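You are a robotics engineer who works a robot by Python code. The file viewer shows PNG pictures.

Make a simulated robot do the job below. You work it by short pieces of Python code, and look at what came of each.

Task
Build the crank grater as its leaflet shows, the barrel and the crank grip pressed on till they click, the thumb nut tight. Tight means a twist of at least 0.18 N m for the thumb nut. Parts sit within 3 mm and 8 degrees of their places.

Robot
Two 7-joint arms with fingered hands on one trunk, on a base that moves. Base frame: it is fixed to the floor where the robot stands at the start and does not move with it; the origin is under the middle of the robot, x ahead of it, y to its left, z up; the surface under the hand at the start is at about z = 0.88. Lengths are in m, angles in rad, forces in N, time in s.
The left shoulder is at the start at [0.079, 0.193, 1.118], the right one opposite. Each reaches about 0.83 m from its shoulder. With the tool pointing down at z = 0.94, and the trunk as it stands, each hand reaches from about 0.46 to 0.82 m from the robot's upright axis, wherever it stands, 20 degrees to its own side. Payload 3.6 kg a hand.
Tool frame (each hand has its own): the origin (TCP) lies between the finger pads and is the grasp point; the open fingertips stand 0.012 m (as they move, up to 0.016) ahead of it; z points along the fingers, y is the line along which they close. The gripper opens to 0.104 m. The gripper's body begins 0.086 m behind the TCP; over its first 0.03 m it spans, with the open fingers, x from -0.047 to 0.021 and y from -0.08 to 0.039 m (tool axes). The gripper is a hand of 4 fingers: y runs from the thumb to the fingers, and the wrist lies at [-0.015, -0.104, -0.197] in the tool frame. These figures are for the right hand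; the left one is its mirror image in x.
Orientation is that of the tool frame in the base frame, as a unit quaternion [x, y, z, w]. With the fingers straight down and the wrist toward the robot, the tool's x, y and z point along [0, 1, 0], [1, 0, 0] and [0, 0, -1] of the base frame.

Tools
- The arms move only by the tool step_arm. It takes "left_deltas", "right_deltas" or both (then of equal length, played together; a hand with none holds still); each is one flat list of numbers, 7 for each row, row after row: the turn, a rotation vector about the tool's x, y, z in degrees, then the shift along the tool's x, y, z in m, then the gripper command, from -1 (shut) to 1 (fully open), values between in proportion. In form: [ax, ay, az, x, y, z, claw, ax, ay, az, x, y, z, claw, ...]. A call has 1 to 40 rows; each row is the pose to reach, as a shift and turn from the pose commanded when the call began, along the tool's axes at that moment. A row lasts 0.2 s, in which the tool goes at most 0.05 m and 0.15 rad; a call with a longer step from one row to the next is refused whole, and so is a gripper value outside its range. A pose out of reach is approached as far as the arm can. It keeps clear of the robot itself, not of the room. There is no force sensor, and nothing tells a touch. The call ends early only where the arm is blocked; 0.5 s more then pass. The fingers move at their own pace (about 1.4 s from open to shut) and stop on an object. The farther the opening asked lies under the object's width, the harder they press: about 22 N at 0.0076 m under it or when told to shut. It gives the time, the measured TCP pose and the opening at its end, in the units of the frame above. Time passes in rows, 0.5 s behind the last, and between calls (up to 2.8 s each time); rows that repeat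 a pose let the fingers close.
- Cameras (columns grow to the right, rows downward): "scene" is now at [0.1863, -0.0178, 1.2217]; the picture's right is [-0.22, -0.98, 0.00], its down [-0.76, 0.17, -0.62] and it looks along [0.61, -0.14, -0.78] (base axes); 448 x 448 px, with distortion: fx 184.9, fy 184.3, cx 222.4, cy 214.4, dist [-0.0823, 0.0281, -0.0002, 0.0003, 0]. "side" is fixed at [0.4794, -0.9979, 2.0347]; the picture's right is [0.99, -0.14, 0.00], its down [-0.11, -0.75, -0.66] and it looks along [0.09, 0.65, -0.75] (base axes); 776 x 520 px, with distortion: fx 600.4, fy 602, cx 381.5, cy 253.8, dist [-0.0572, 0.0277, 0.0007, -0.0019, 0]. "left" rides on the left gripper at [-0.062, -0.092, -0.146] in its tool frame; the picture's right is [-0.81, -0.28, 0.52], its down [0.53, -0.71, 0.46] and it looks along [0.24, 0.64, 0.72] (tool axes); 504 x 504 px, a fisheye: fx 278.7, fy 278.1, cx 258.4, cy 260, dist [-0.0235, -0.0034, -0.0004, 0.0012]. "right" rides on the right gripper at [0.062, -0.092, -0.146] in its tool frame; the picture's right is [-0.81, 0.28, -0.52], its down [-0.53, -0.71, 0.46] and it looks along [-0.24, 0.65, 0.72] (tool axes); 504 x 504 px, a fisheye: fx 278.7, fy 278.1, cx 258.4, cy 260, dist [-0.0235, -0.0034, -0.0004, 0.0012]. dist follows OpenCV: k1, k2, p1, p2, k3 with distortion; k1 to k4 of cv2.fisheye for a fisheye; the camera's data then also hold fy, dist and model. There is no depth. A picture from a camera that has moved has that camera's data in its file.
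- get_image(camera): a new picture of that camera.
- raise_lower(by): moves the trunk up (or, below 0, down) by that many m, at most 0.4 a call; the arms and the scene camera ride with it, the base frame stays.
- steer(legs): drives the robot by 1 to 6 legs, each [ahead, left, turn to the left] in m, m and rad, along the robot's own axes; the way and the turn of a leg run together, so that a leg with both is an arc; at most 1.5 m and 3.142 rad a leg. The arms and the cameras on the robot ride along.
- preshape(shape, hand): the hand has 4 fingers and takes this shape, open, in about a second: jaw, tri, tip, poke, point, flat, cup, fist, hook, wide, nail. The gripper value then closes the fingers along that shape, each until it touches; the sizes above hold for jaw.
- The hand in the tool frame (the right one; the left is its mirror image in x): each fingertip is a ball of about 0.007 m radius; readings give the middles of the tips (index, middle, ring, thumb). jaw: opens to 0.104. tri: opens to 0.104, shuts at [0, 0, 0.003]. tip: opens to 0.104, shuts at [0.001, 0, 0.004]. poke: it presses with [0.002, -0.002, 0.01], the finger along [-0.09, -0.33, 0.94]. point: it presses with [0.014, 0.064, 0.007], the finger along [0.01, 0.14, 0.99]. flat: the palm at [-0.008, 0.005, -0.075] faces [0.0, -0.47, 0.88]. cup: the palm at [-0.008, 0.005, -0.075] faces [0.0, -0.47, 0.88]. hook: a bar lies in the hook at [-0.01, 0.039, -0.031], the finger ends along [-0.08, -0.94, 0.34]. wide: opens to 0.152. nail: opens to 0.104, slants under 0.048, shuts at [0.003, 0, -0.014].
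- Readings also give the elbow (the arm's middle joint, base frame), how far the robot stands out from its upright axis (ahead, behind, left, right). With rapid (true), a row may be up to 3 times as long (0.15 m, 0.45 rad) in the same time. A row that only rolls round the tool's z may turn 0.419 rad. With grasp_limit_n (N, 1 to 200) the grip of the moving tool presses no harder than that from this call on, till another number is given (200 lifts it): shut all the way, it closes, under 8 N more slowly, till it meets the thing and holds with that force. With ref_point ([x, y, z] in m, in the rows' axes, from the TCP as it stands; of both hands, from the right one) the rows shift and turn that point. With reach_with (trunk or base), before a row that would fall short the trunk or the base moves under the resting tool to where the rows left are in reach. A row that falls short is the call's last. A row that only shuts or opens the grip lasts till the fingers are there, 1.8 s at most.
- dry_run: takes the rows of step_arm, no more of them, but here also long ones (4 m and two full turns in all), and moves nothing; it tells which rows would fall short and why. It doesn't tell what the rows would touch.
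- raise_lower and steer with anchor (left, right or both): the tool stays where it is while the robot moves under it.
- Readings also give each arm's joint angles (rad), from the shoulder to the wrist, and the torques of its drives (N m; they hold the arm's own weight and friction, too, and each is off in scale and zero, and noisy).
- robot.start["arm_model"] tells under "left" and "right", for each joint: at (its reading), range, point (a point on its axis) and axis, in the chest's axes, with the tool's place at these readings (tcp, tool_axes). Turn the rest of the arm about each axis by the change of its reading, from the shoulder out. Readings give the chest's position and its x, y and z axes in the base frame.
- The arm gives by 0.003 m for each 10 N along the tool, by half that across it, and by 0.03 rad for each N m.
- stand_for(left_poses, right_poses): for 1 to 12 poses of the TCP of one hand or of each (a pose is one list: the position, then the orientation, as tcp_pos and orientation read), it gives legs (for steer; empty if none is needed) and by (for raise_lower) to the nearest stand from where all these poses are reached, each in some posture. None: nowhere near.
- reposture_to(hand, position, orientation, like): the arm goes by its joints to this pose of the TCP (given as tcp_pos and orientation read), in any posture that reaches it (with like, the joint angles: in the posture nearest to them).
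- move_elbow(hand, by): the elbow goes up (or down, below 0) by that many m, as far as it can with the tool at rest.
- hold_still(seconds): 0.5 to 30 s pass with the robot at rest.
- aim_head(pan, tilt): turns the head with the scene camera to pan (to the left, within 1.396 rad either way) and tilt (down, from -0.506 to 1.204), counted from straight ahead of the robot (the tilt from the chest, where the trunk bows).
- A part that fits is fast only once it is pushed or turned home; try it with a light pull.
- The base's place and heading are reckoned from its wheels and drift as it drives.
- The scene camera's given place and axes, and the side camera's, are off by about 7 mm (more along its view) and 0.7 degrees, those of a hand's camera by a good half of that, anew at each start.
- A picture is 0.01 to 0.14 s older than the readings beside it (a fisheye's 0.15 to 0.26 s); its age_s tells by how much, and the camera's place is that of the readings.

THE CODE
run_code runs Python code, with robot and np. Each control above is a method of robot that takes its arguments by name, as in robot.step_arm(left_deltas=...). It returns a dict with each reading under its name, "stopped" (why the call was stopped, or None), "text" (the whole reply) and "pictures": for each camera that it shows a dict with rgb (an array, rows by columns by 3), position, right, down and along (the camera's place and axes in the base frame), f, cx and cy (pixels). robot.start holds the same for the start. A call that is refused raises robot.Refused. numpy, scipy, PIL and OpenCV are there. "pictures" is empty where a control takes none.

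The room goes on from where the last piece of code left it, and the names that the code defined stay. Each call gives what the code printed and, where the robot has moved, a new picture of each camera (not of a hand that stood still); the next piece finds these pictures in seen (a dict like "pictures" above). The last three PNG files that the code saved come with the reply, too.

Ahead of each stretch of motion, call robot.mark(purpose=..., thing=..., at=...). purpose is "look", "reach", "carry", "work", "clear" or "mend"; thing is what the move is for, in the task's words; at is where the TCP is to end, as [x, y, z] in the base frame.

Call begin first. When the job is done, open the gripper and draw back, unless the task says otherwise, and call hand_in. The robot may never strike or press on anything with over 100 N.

Request:
begin()

```text
The code runs in /workdir/runs/start0.
time: 0.0
left_tcp_pos: [0.4579, 0.0859, 1.1743]
left_orientation: [0.707, 0.707, 0.001, -0.001]
left_grip_width: 0.1038
left_shape: jaw
left_fingertips: [[-0.0055, 0.0588, 0.0036], [0.0114, 0.0592, 0.0041], [0.028, 0.0602, 0.0004], [-0.0001, -0.0589, 0.0019]]
left_joint angles: [2.412, 0.572, -1.007, 1.95, 1.407, -2.011, 1.257]
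left_joint torques: [12.69, -0.12, 5.49, -1.93, -0.53, 0.27, -0.02]
left_elbow: [0.3381, 0.3401, 1.2114]
right_tcp_pos: [0.4501, -0.4018, 1.1795]
right_orientation: [0.708, 0.707, 0.0, 0.0]
right_grip_width: 0.1037
right_shape: jaw
right_fingertips: [[0.0059, 0.0583, 0.0036], [-0.0115, 0.0586, 0.0039], [-0.0275, 0.0593, -0.0004], [-0.0003, -0.059, 0.0017]]
right_joint angles: [0.649, 1.96, 0.422, 1.728, 1.878, -1.368, 0.309]
right_joint torques: [7.23, 9.91, 4.72, -3.96, -0.34, 0.61, -0.01]
right_elbow: [0.0928, -0.4774, 1.2499]
trunk travel left (down, up): [-0.35, 0.186]
robot x, y, heading: [-0.0009, 0.0034, 0.003]
stands out: [0.535, 0.273, 0.414, 0.547]
chest position: [0.0623, -0.0007, 1.1276]
chest axes: [[0.8515, 0.0, -0.5243], [0.0, 1.0, 0.0], [0.5243, 0.0, 0.8515]]
head pan, tilt: [-0.222, 0.895]
at 0 s; pictures: scene, right, left, side
```

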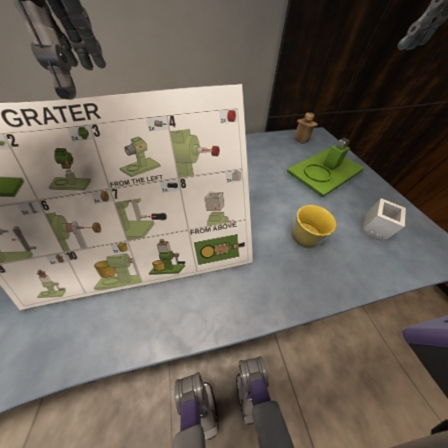

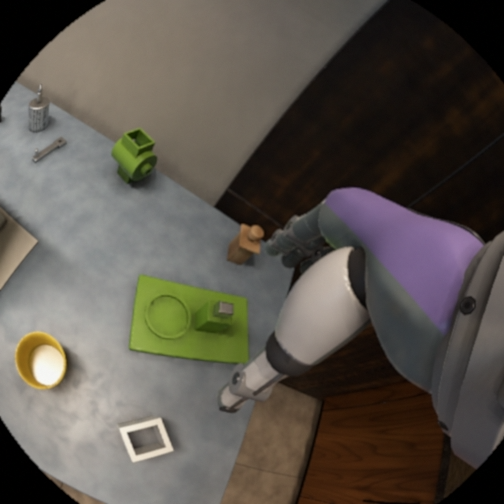

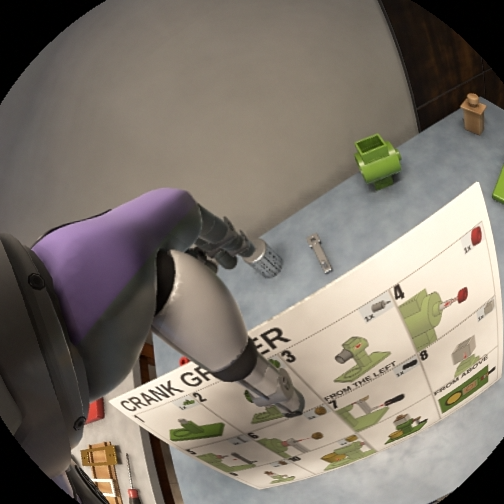

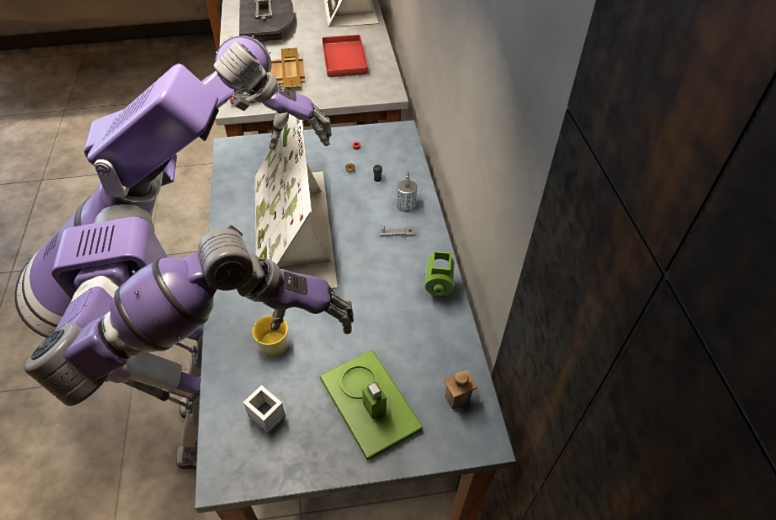

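```python
import cv2, pickle, time
from PIL import Image
print(robot.start.keys())
P=robot.start['pictures']
for k,v in P.items():
    print(k,{a:(b if a!='rgb' else b.shape) for a,b in v.items()})
print(robot.start['arm_model'])
def up(img,box,s,name):
    x0,y0,x1,y1=box
    im=Image.fromarray(img[y0:y1,x0:x1]).resize((int((x1-x0)*s),int((y1-y0)*s)),Image.LANCZOS)
    im.save(name)
up(P['scene']['rgb'],(0,70,270,320),5,'a.png')
up(P['left']['rgb'],(100,170,504,504),3,'b.png')
up(P['side']['rgb'],(190,110,520,520),3,'c.png')
print([m for m in dir(robot) if not m.startswith('_')])
```

```text
dict_keys(['stopped', 'text', 'time', 'left_tcp_pos', 'left_orientation', 'left_grip_width', 'left_shape', 'left_fingertips', 'left_joint angles', 'left_joint torques', 'left_elbow', 'right_tcp_pos', 'right_orientation', 'right_grip_width', 'right_shape', 'right_fingertips', 'right_joint angles', 'right_joint torques', 'right_elbow', 'trunk travel left (down, up)', 'robot x, y, heading', 'stands out', 'chest position', 'chest axes', 'head pan, tilt', 'pictures', 'arm_model'])
scene {'position': array([ 0.1863, -0.0178,  1.2217]), 'right': array([-0.2206, -0.9754,  0.    ]), 'down': array([-0.7614,  0.1722, -0.625 ]), 'along': array([ 0.6096, -0.1379, -0.7806]), 'f': 184.9, 'cx': 222.4, 'cy': 214.4, 'fy': 184.3, 'dist': array([-0.0823,  0.0281, -0.0002,  0.0003,  0.    ]), 'model': 'radial', 'age_s': 0.117, 'rgb': (448, 448, 3)}
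right {'position': array([ 0.3578, -0.34  ,  1.3261]), 'right': array([ 0.2768, -0.8103,  0.5164]), 'down': array([-0.7129, -0.5337, -0.4551]), 'along': array([ 0.6444, -0.2421, -0.7253]), 'f': 278.7, 'cx': 258.4, 'cy': 260.0, 'fy': 278.1, 'dist': array([-0.0235, -0.0034, -0.0004,  0.0012]), 'model': 'fisheye', 'age_s': 0.196, 'rgb': (504, 504, 3)}
left {'position': array([0.3666, 0.0222, 1.3204]), 'right': array([-0.2743, -0.8108, -0.5172]), 'down': array([-0.714 ,  0.532 , -0.4552]), 'along': array([ 0.6442,  0.2445, -0.7248]), 'f': 278.7, 'cx': 258.4, 'cy': 260.0, 'fy': 278.1, 'dist': array([-0.0235, -0.0034, -0.0004,  0.0012]), 'model': 'fisheye', 'age_s': 0.18, 'rgb': (504, 504, 3)}
side {'position': array([ 0.4794, -0.9979,  2.0347]), 'right': array([ 0.9897, -0.1433,  0.    ]), 'down': array([-0.108 , -0.746 , -0.6571]), 'along': array([ 0.0942,  0.6503, -0.7538]), 'f': 600.4, 'cx': 381.5, 'cy': 253.8, 'fy': 602.0, 'dist': array([-0.0572,  0.0277,  0.0007, -0.0019,  0.    ]), 'model': 'radial', 'age_s': 0.107, 'rgb': (520, 776, 3)}
{'left': {'at': [2.41135, 0.57177, -1.00723, 1.94918, 1.40761, -2.0101, 1.25594], 'range': [[-1.15192, 2.96706], [-0.40143, 2.56563], [-2.56563, 2.56563], [0.03491, 2.51327], [-2.86234, 2.86234], [-2.00713, 2.00713], [-3.00197, 3.00197]], 'point': [[0.02, 0.1246, 0.0], [0.02, 0.1926, 0.0], [0.0725, 0.2432, 0.0586], [0.1923, 0.3407, 0.2158], [0.1794, 0.2684, 0.2787], [0.1219, 0.0999, 0.3602], [0.1731, 0.0999, 0.3401]], 'axis': [[0.0, -1.0, 0.0], [-0.745, 0.0, 0.667], [-0.561, -0.5411, -0.6266], [0.8226, -0.4493, -0.3485], [0.2937, 0.8605, -0.4163], [-0.3467, -0.3099, -0.8853], [-0.9311, 0.0, 0.3647]], 'slides': [False, False, False, False, False, False, False], 'tcp': [0.3143, 0.0849, 0.247], 'tool_axes': [[-0.0001, 1.0, -0.0003], [0.8516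, 0.0003, 0.5242], [0.5242, -0.0002, -0.8516]]}, 'right': {'at': [0.64909, 1.95966, 0.42307, 1.72788, 1.87763, -1.36904, 0.30945], 'range': [[-1.15192, 2.96706], [-0.40143, 2.56563], [-2.56563, 2.56563], [0.03491, 2.51327], [-2.86234, 2.86234], [-2.00713, 2.00713], [-3.00197, 3.00197]], 'point': [[0.02, -0.1246, 0.0], [0.02, -0.1926, 0.0], [-0.0015, -0.2792, 0.0283], [-0.037, -0.4768, 0.1191], [0.0071, -0.4752, 0.2051], [0.1102, -0.4167, 0.361], [0.1615, -0.4167, 0.341]], 'axis': [[0.0, -1.0, 0.0], [-0.7966, 0.0, -0.6045], [-0.2292, -0.9253, 0.3021], [-0.8371, 0.3457, 0.4239], [0.5264, 0.2986, 0.7961], [0.1111, -0.9524, 0.2838], [0.9313, 0.0001, -0.3641]], 'slides': [False, False, False, False, False, False, False], 'tcp': [0.3026, -0.4017, 0.2479], 'tool_axes': [[-0.0002, 1.0, -0.0001], [0.8513, 0.0002, 0.5247], [0.5247, 0.0, -0.8513]]}}
['Refused', 'start']
at 0 s; pictures: a.png, b.png, c.png
```

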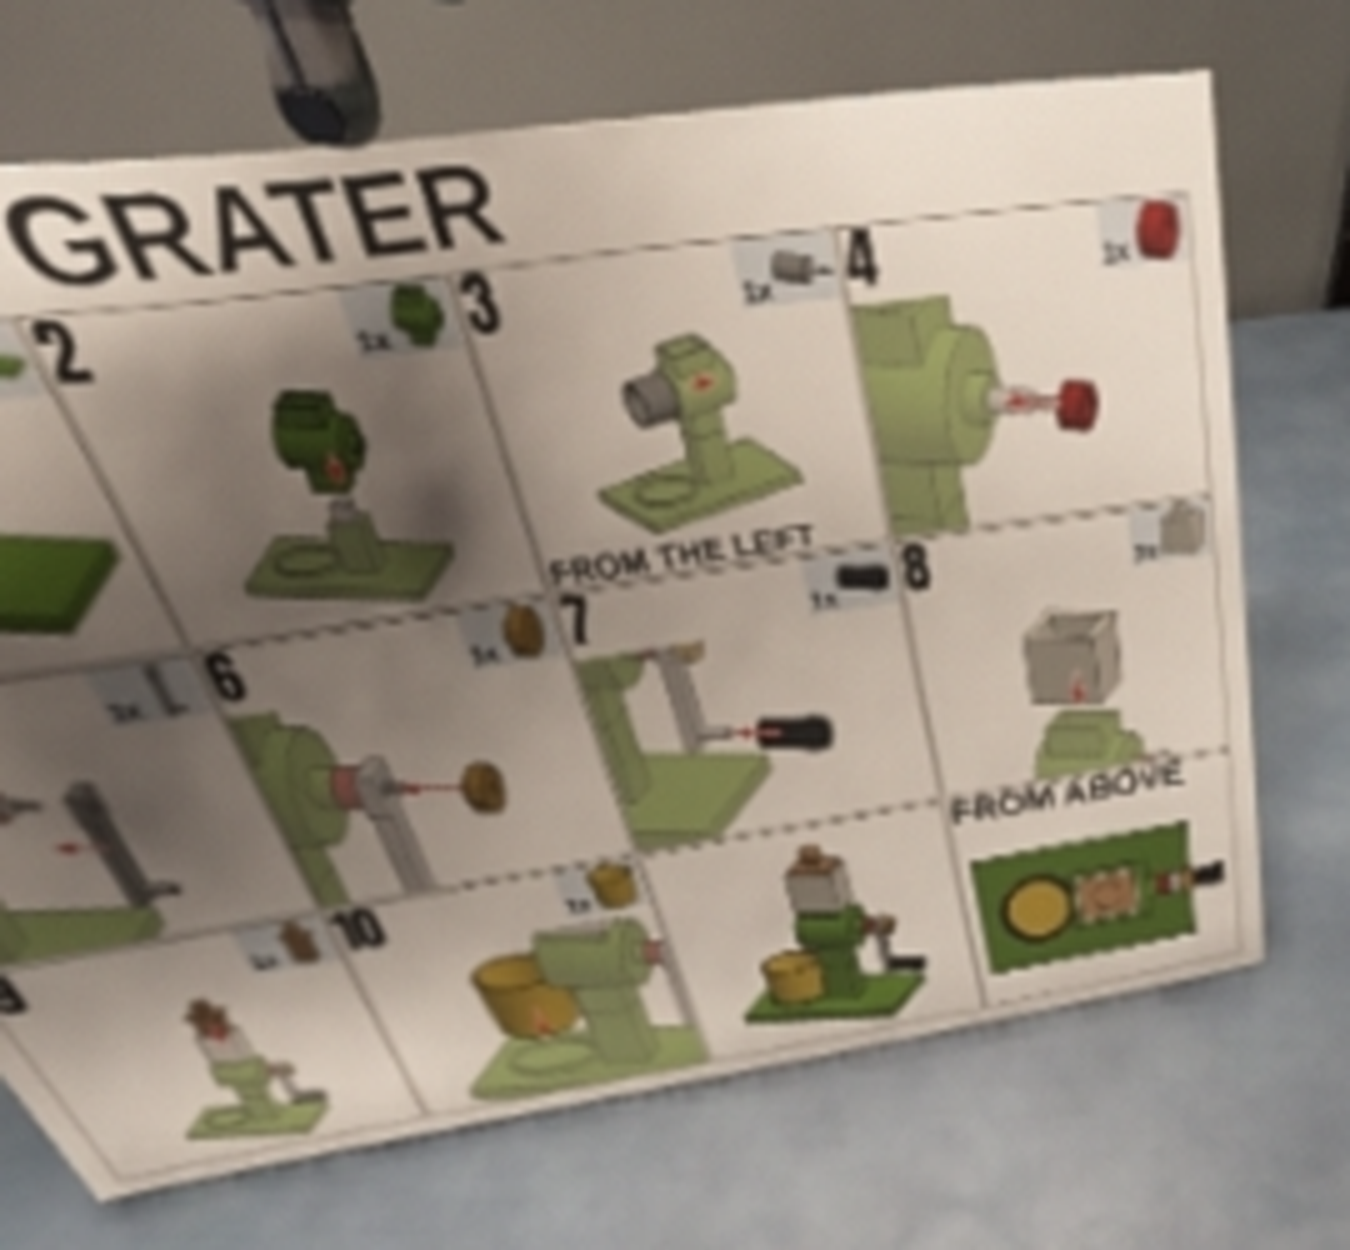

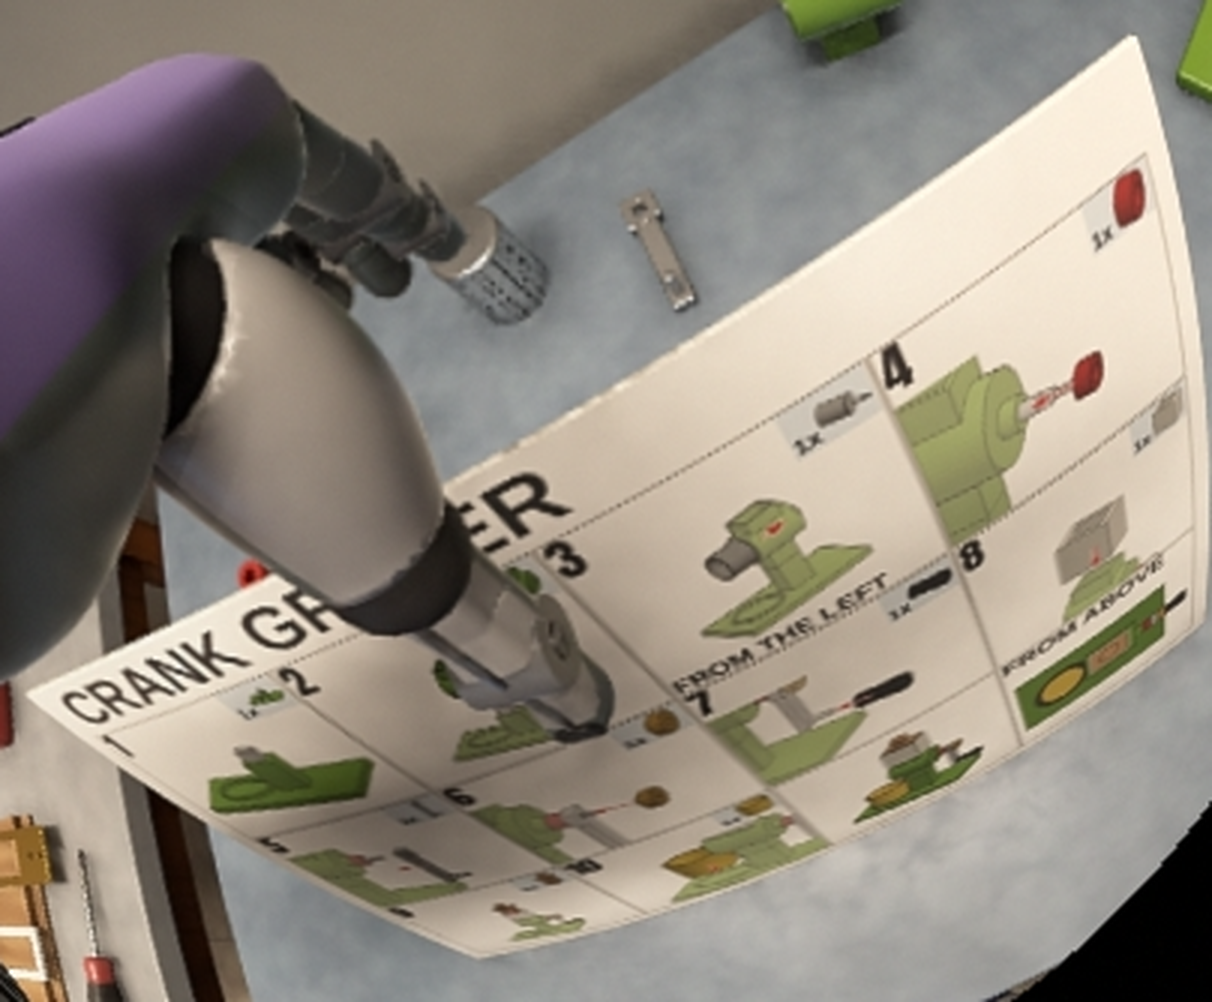

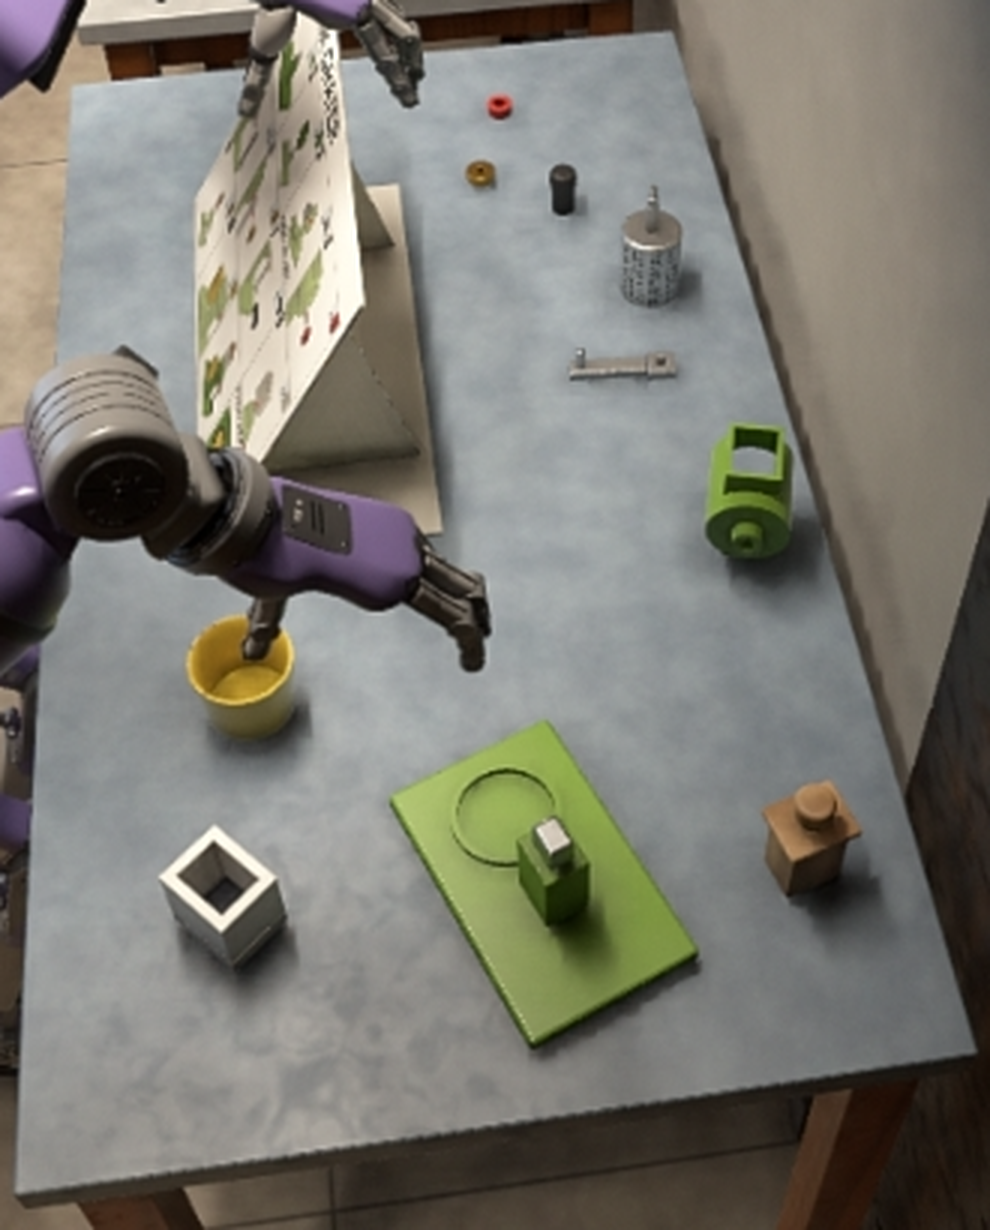

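```python
from scipy.spatial.transform import Rotation as Rot
from scipy.optimize import least_squares
np.set_printoptions(precision=4,suppress=True,linewidth=160)
def camR(c): return np.array([c['right'],c['down'],c['along']],float)
def proj(c,X):
    X=np.atleast_2d(np.asarray(X,float)); Y=(X-c['position'])@camR(c).T
    d=c['dist']
    if c['model']=='fisheye':
        r=np.hypot(Y[:,0],Y[:,1]); th=np.arctan2(r,Y[:,2]); t2=th*th
        td=th*(1+d[0]*t2+d[1]*t2**2+d[2]*t2**3+d[3]*t2**4); s=td/np.maximum(r,1e-12)
        x=Y[:,0]*s;y=Y[:,1]*s
    else:
        a=Y[:,0]/Y[:,2];b=Y[:,1]/Y[:,2];r2=a*a+b*b;k=1+d[0]*r2+d[1]*r2**2+d[4]*r2**3
        x=a*k+2*d[2]*a*b+d[3]*(r2+2*a*a); y=b*k+d[2]*(r2+2*b*b)+2*d[3]*a*b
    return np.stack([c['f']*x+c['cx'],c['fy']*y+c['cy']],1)
def rays(c,uv):
    uv=np.atleast_2d(np.asarray(uv,float)); x=(uv[:,0]-c['cx'])/c['f']; y=(uv[:,1]-c['cy'])/c['fy']; d=c['dist']
    if c['model']=='fisheye':
        td=np.hypot(x,y); th=td.copy()
        for i in range(20):
            t2=th*th; th=td/(1+d[0]*t2+d[1]*t2**2+d[2]*t2**3+d[3]*t2**4)
        s=np.sin(th)/np.maximum(td,1e-12); v=np.stack([x*s,y*s,np.cos(th)],1)
    else:
        a=x.copy();b=y.copy()
        for i in range(40):
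            r2=a*a+b*b;k=1+d[0]*r2+d[1]*r2**2+d[4]*r2**3
            a,b=(x-2*d[2]*a*b-d[3]*(r2+2*a*a))/k,(y-d[2]*(r2+2*b*b)-2*d[3]*a*b)/k
        v=np.stack([a,b,np.ones_like(a)],1); v/=np.linalg.norm(v,axis=1)[:,None]
    return v@camR(c)
def onz(c,uv,z):
    v=rays(c,uv); t=(z-c['position'][2])/v[:,2]; return c['position']+v*t[:,None]
def tri(obs):
    A=np.zeros((3,3));b=np.zeros(3)
    for c,uv in obs:
        v=rays(c,uv)[0];M=np.eye(3)-np.outer(v,v);A+=M;b+=M@c['position']
    X=np.linalg.solve(A,b)
    return X,[np.round(proj(c,X)[0]-np.array(uv),1) for c,uv in obs]
from PIL import ImageDraw
def crop(c,box,s,name=None,grid=10,pts=None,lines=None,gamma=1.0):
    img=c['rgb'] if isinstance(c,dict) else c
    x0,y0,x1,y1=[int(v) for v in box]
    if gamma!=1.0: img=(255*(np.clip(img,0,255)/255.)**gamma)
    im=Image.fromarray(np.clip(img,0,255).astype(np.uint8)).crop((x0,y0,x1,y1)).resize((int((x1-x0)*s),int((y1-y0)*s)),Image.BICUBIC)
    d=ImageDraw.Draw(im)
    T=lambda u,v:((u-x0+0.5)*s,(v-y0+0.5)*s)
    if grid:
        for u in range((x0//grid+1)*grid,x1,grid):
            X=T(u,0)[0]; d.line([(X,0),(X,7)],fill=(255,255,0)); d.text((X+2,6),str(u),fill=(255,255,0))
        for v in range((y0//grid+1)*grid,y1,grid):
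            Y=T(0,v)[1]; d.line([(0,Y),(7,Y)],fill=(255,255,0)); d.text((8,Y-5),str(v),fill=(255,255,0))
        for u in range((x0//grid+1)*grid,x1,grid):
            for v in range((y0//grid+1)*grid,y1,grid):
                X,Y=T(u,v); d.point([(X,Y),(X+1,Y),(X-1,Y),(X,Y+1),(X,Y-1)],fill=(255,255,0))
    if pts is not None:
        for u,v in pts:
            X,Y=T(u,v); d.ellipse([X-2,Y-2,X+2,Y+2],outline=(255,0,255))
    if lines is not None:
        for L in lines:
            d.line([T(u,v) for u,v in L],fill=(255,0,255),width=1)
    if name: im.save(name)
    return im
def mont(ims,name,cols=None):
    cols=cols or len(ims); rows=(len(ims)+cols-1)//cols
    w=max(i.width for i in ims);h=max(i.height for i in ims)
    M=Image.new('RGB',(w*cols,h*rows))
    for k,i in enumerate(ims): M.paste(i,((k%cols)*w,(k//cols)*h))
    M.save(name)
P0=P
a=robot.get_image(camera='side'); print(a.keys(), a['text'])
b=robot.get_image(camera='side')
A=a['pictures']['side']['rgb'].astype(float);B=b['pictures']['side']['rgb'].astype(float)
print(np.std(A-B),np.std(A-P['side']['rgb']))
crop(P['side'],(330,130,470,310),7,'a.png')
crop(P['side'],(235,305,490,470),5,'b.png')
crop(P['right'],(0,70,290,480),3.2,'c.png',grid=20)
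```

```text
dict_keys(['stopped', 'text', 'taken', 'pictures']) taken
1.116375877134105 1.115115270708518
at 0 s; pictures: a.png, b.png, c.png
```

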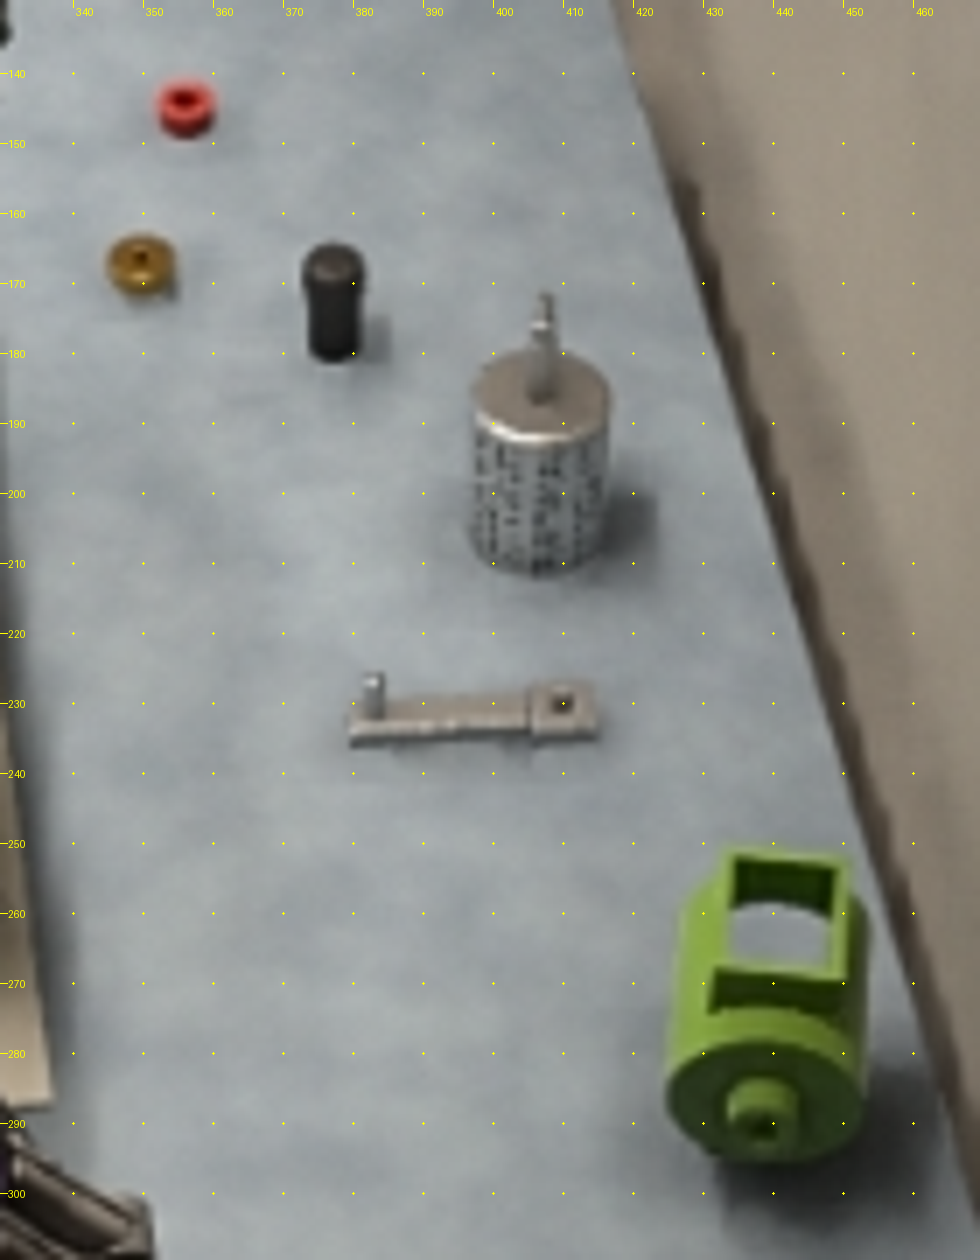

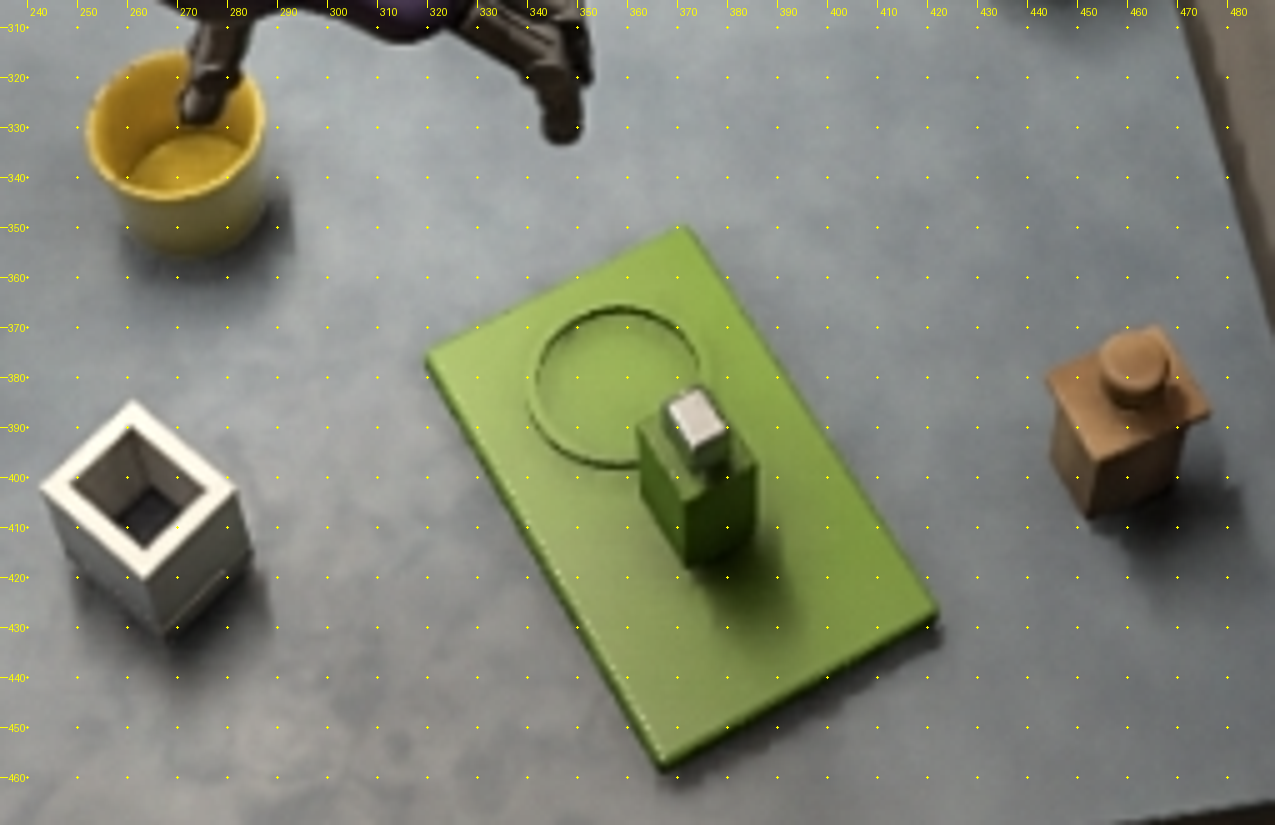

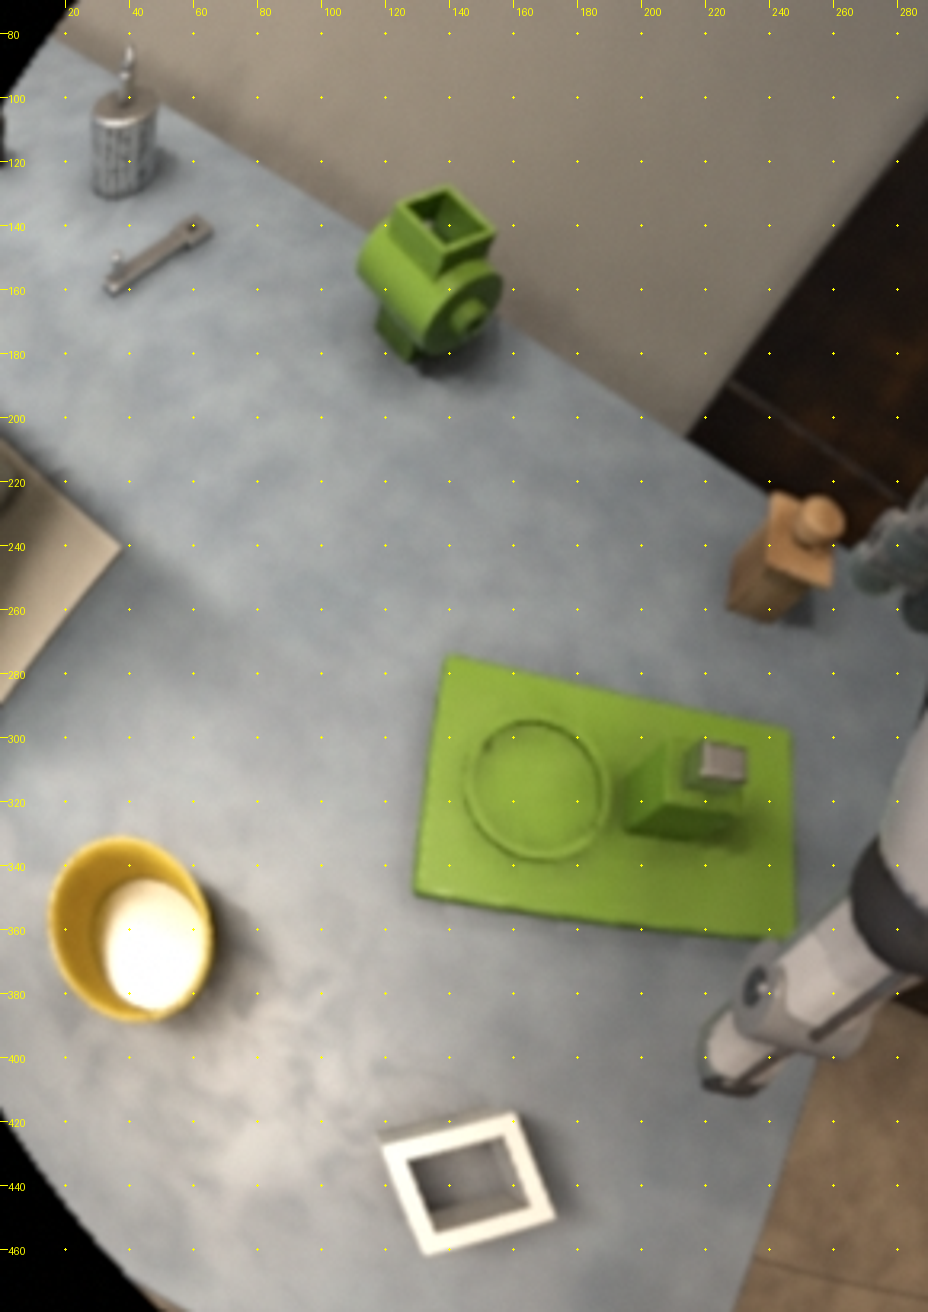

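```python
def avg(cam,n=6):
    ims=[robot.get_image(camera=cam)['pictures'][cam] for i in range(n)]
    c=dict(ims[-1]); c['rgb']=np.mean([i['rgb'].astype(float) for i in ims],0); return c
S0={k:avg(k,8) for k in ['side','scene','left','right']}
sd,sc,lf,rt=S0['side'],S0['scene'],S0['left'],S0['right']
crop(sc,(270,100,420,260),8,'a.png')
crop(lf,(235,80,504,290),5,'b.png')
for n,o in dict(bA=[(sd,(371.5,349.8)),(rt,(139,274.2))],bB=[(sd,(319.7,375.3)),(rt,(129,348))],bC=[(sd,(367,457)),(rt,(248,362))],bD=[(sd,(422,426.5)),(rt,(247,298))],
  peg=[(sd,(373.7,388.5)),(rt,(225.5,307.5))],drumtip=[(sd,(407.6,171.5)),(rt,(40,84))],crankhole=[(sd,(409.8,230.2)),(rt,(60.5,141))],pin=[(sd,(382.8,226.8)),(rt,(36,150))],
  boss=[(sd,(438.5,290.2)),(rt,(147.3,169))],knob=[(sd,(461.3,376.5)),(rt,(256.5,231))],h1=[(sd,(261,384.5)),(rt,(119,428))],h2=[(sd,(282,402)),(rt,(161,417))],h3=[(sd,(263.5,420)),(rt,(173,450))],h4=[(sd,(242.5,402)),(rt,(133,462))],
  bowl=[(sd,(269.7,329.5)),(rt,(40,360))],leafb=[(sd,(337,287.5)),(rt,(38,240.5))]).items():
    print(n,*tri(o))
for n,uv,z in [('red',(356,144),.892),('nut',(349.7,166.5),.892),('grip',(377.2,178.5),.88),('drum',(406.3,205.5),.88),('t1',(214,138.5),.88),('t2',(414,121),.88),('t3',(514.5,460),.88),('t4',(195.5,508),.88),('lb2',(323,172),.88),('lf1',(255.3,178),.88)]:
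    print(n,onz(sd,uv,z))
print('leaf top right',*tri([(sc,(242,84)),(lf,(477.5,182)),(sd,(311,210))]))
print('leaf top left',*tri([(lf,(109,400.5)),(sd,(300,110))]))
print(onz(sc,[(253,262),(21,309.5)],0.88))
```

```text
bA [ 0.5591 -0.2979  0.9092] [array([ 0.2, -0.3]), array([0.1, 0.4])]
bB [ 0.4436 -0.3436  0.9085] [array([ 0.8, -0.6]), array([-0. ,  1.4])]
bC [ 0.5206 -0.5323  0.9021] [array([ 1. , -0.7]), array([-0. ,  1.3])]
bD [ 0.636  -0.4874  0.9043] [array([ 0.2, -0.2]), array([0. , 0.3])]
peg [ 0.547  -0.4335  0.9875] [array([ 0.5, -0.5]), array([0.1, 1. ])]
drumtip [0.7147 0.1441 1.0116] [array([0.9, 2.1]), array([-1.3, -1.7])]
crankhole [0.7022 0.0327 0.9125] [array([0.1, 1.9]), array([-0.8, -1.9])]
pin [0.6332 0.0378 0.9306] [array([0.2, 1.7]), array([-0.8, -1.8])]
boss [ 0.7265 -0.1935  0.9545] [array([-0. ,  0.3]), array([-0.1, -0.4])]
knob [ 0.721  -0.431   0.9818] [array([-0.1,  0.3]), array([-0. , -0.4])]
h1 [ 0.3284 -0.3755  0.9548] [array([ 1.9, -0.4]), array([-0.6,  2.6])]
h2 [ 0.3684 -0.4194  0.954 ] [array([ 1.7, -0.6]), array([-0.4,  2.5])]
h3 [ 0.3311 -0.4514  0.9505] [array([ 1.8, -0.4]), array([-0.5,  2.4])]
h4 [ 0.2916 -0.4083  0.9519] [array([ 2.2, -0.2]), array([-0.8,  2.8])]
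bowl [ 0.3499 -0.2513  0.9653] [array([ 1.6, -0.7]), array([-0.5,  2.7])]
leafb [ 0.5001 -0.1211  0.9151] [array([-0.1,  0. ]), array([ 0.1, -0.1])]
red [[0.609  0.4316 0.892 ]]
nut [[0.5791 0.332  0.892 ]]
grip [[0.6525 0.2827 0.88  ]]
drum [[0.7163 0.1621 0.88  ]]
t1 [[0.1804 0.5379 0.88  ]]
t2 [[0.8058 0.5352 0.88  ]]
t3 [[ 0.8072 -0.5737  0.88  ]]
t4 [[ 0.1872 -0.5777  0.88  ]]
lb2 [[0.5009 0.3331 0.88  ]]
lf1 [[0.3062 0.3356 0.88  ]]
leaf top right [ 0.4603 -0.1029  1.1509] [array([-2.4, -5.1]), array([0.1, 2.7]), array([-0.4,  2.9])]
leaf top left [0.4543 0.2687 1.1605] [array([11.4, -2.7]), array([-1.9, -5.1])]
[[ 0.322  -0.1104  0.88  ]
 [ 0.3222  0.3129  0.88  ]]
at 0 s; pictures: a.png, b.png
```

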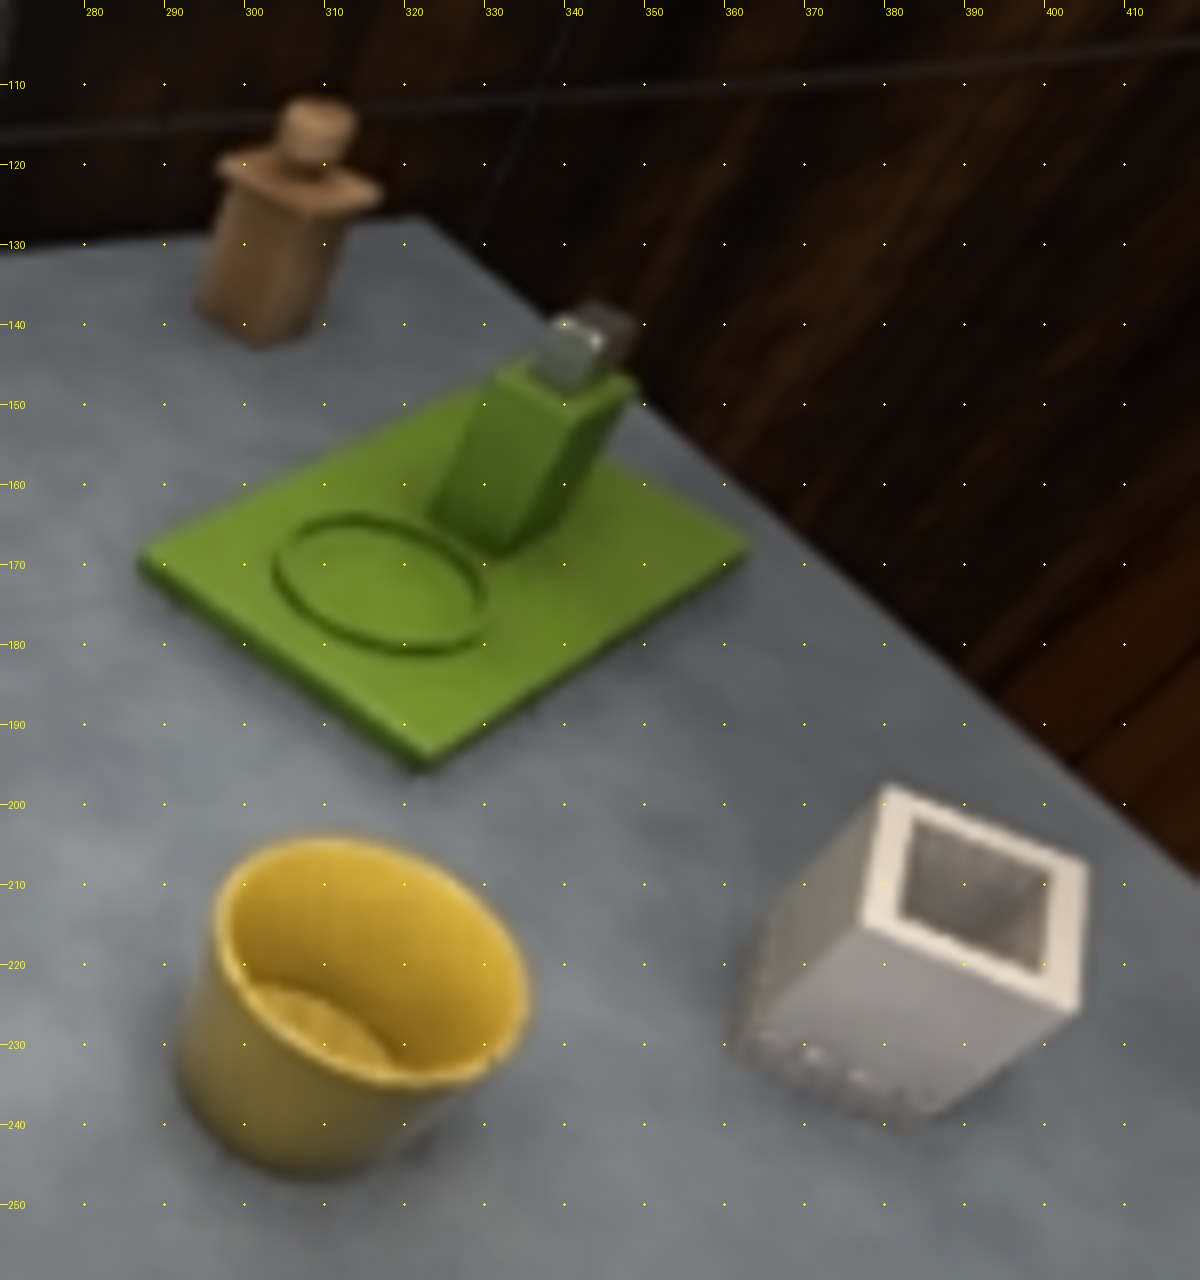

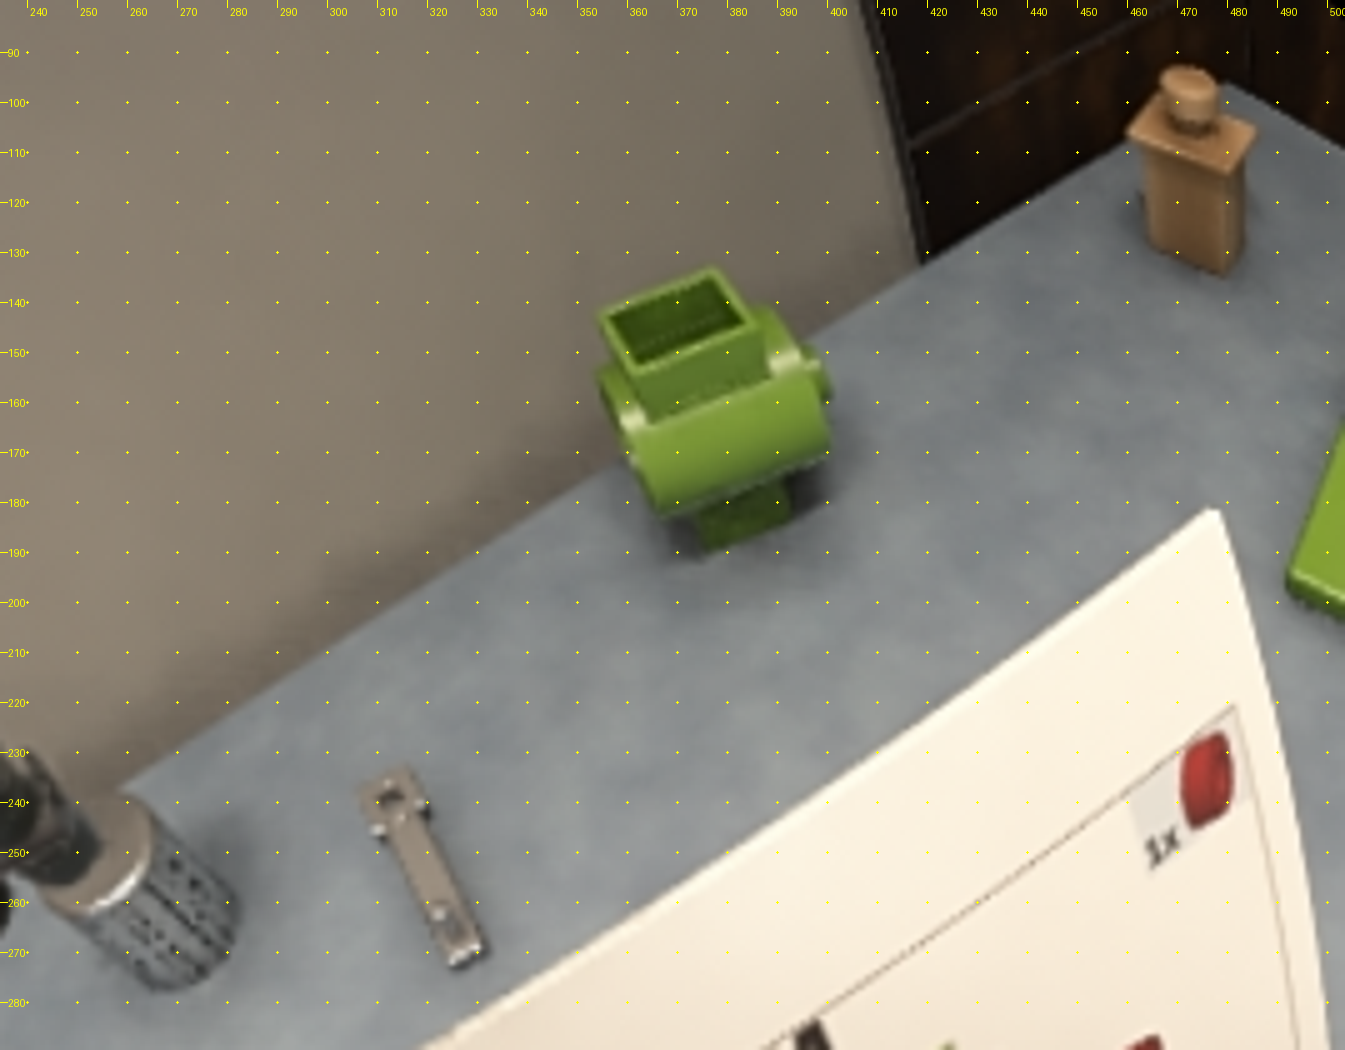

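```python
robot.mark(purpose="look",thing="leaflet",at=[0.458,0.086,1.174])
r=robot.aim_head(pan=0.45,tilt=0.75); print(r['text'])
sc2=avg('scene',8); print({a:b for a,b in sc2.items() if a!='rgb'})
crop(sc2,(40,80,250,340),5,'a.png',grid=0,gamma=0.8)
crop(sc2,(200,80,440,340),5,'b.png',grid=0,gamma=0.8)
```

```text
time: 1.4
left_tcp_pos: [0.4579, 0.0859, 1.1743]
left_orientation: [0.707, 0.707, 0.001, -0.001]
left_grip_width: 0.1038
left_shape: jaw
left_fingertips: [[-0.0055, 0.0588, 0.0036], [0.0114, 0.0592, 0.0041], [0.028, 0.0602, 0.0004], [-0.0001, -0.0589, 0.0019]]
left_joint angles: [2.412, 0.572, -1.007, 1.95, 1.407, -2.011, 1.257]
left_joint torques: [12.68, -0.09, 5.97, -1.98, -0.59, 0.29, 0.03]
left_elbow: [0.3381, 0.3401, 1.2114]
right_tcp_pos: [0.4501, -0.4018, 1.1795]
right_orientation: [0.708, 0.707, 0.0, 0.0]
right_grip_width: 0.1037
right_shape: jaw
right_fingertips: [[0.0059, 0.0583, 0.0036], [-0.0115, 0.0586, 0.0039], [-0.0275, 0.0593, -0.0004], [-0.0003, -0.059, 0.0017]]
right_joint angles: [0.649, 1.96, 0.422, 1.728, 1.878, -1.368, 0.309]
right_joint torques: [7.27, 9.93, 4.68, -4.04, -0.36, 0.6, -0.02]
right_elbow: [0.0928, -0.4774, 1.2499]
trunk travel left (down, up): [-0.35, 0.186]
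robot x, y, heading: [-0.0009, 0.0034, 0.003]
stands out: [0.535, 0.273, 0.414, 0.547]
chest position: [0.0623, -0.0007, 1.1276]
chest axes: [[0.8515, 0.0, -0.5243], [0.0, 1.0, 0.0], [0.5243, 0.0, 0.8515]]
head pan, tilt: [0.45, 0.749]
{'position': array([0.1875, 0.0388, 1.2342]), 'right': array([ 0.4358, -0.9   ,  0.    ]), 'down': array([-0.6127, -0.2967, -0.7325]), 'along': array([ 0.6593,  0.3192, -0.6808]), 'f': 184.9, 'cx': 222.4, 'cy': 214.4, 'fy': 184.3, 'dist': array([-0.0823,  0.0281, -0.0002,  0.0003,  0.    ]), 'model': 'radial', 'age_s': 0.099}
at 1 s; pictures: scene, side, a.png, b.png
```

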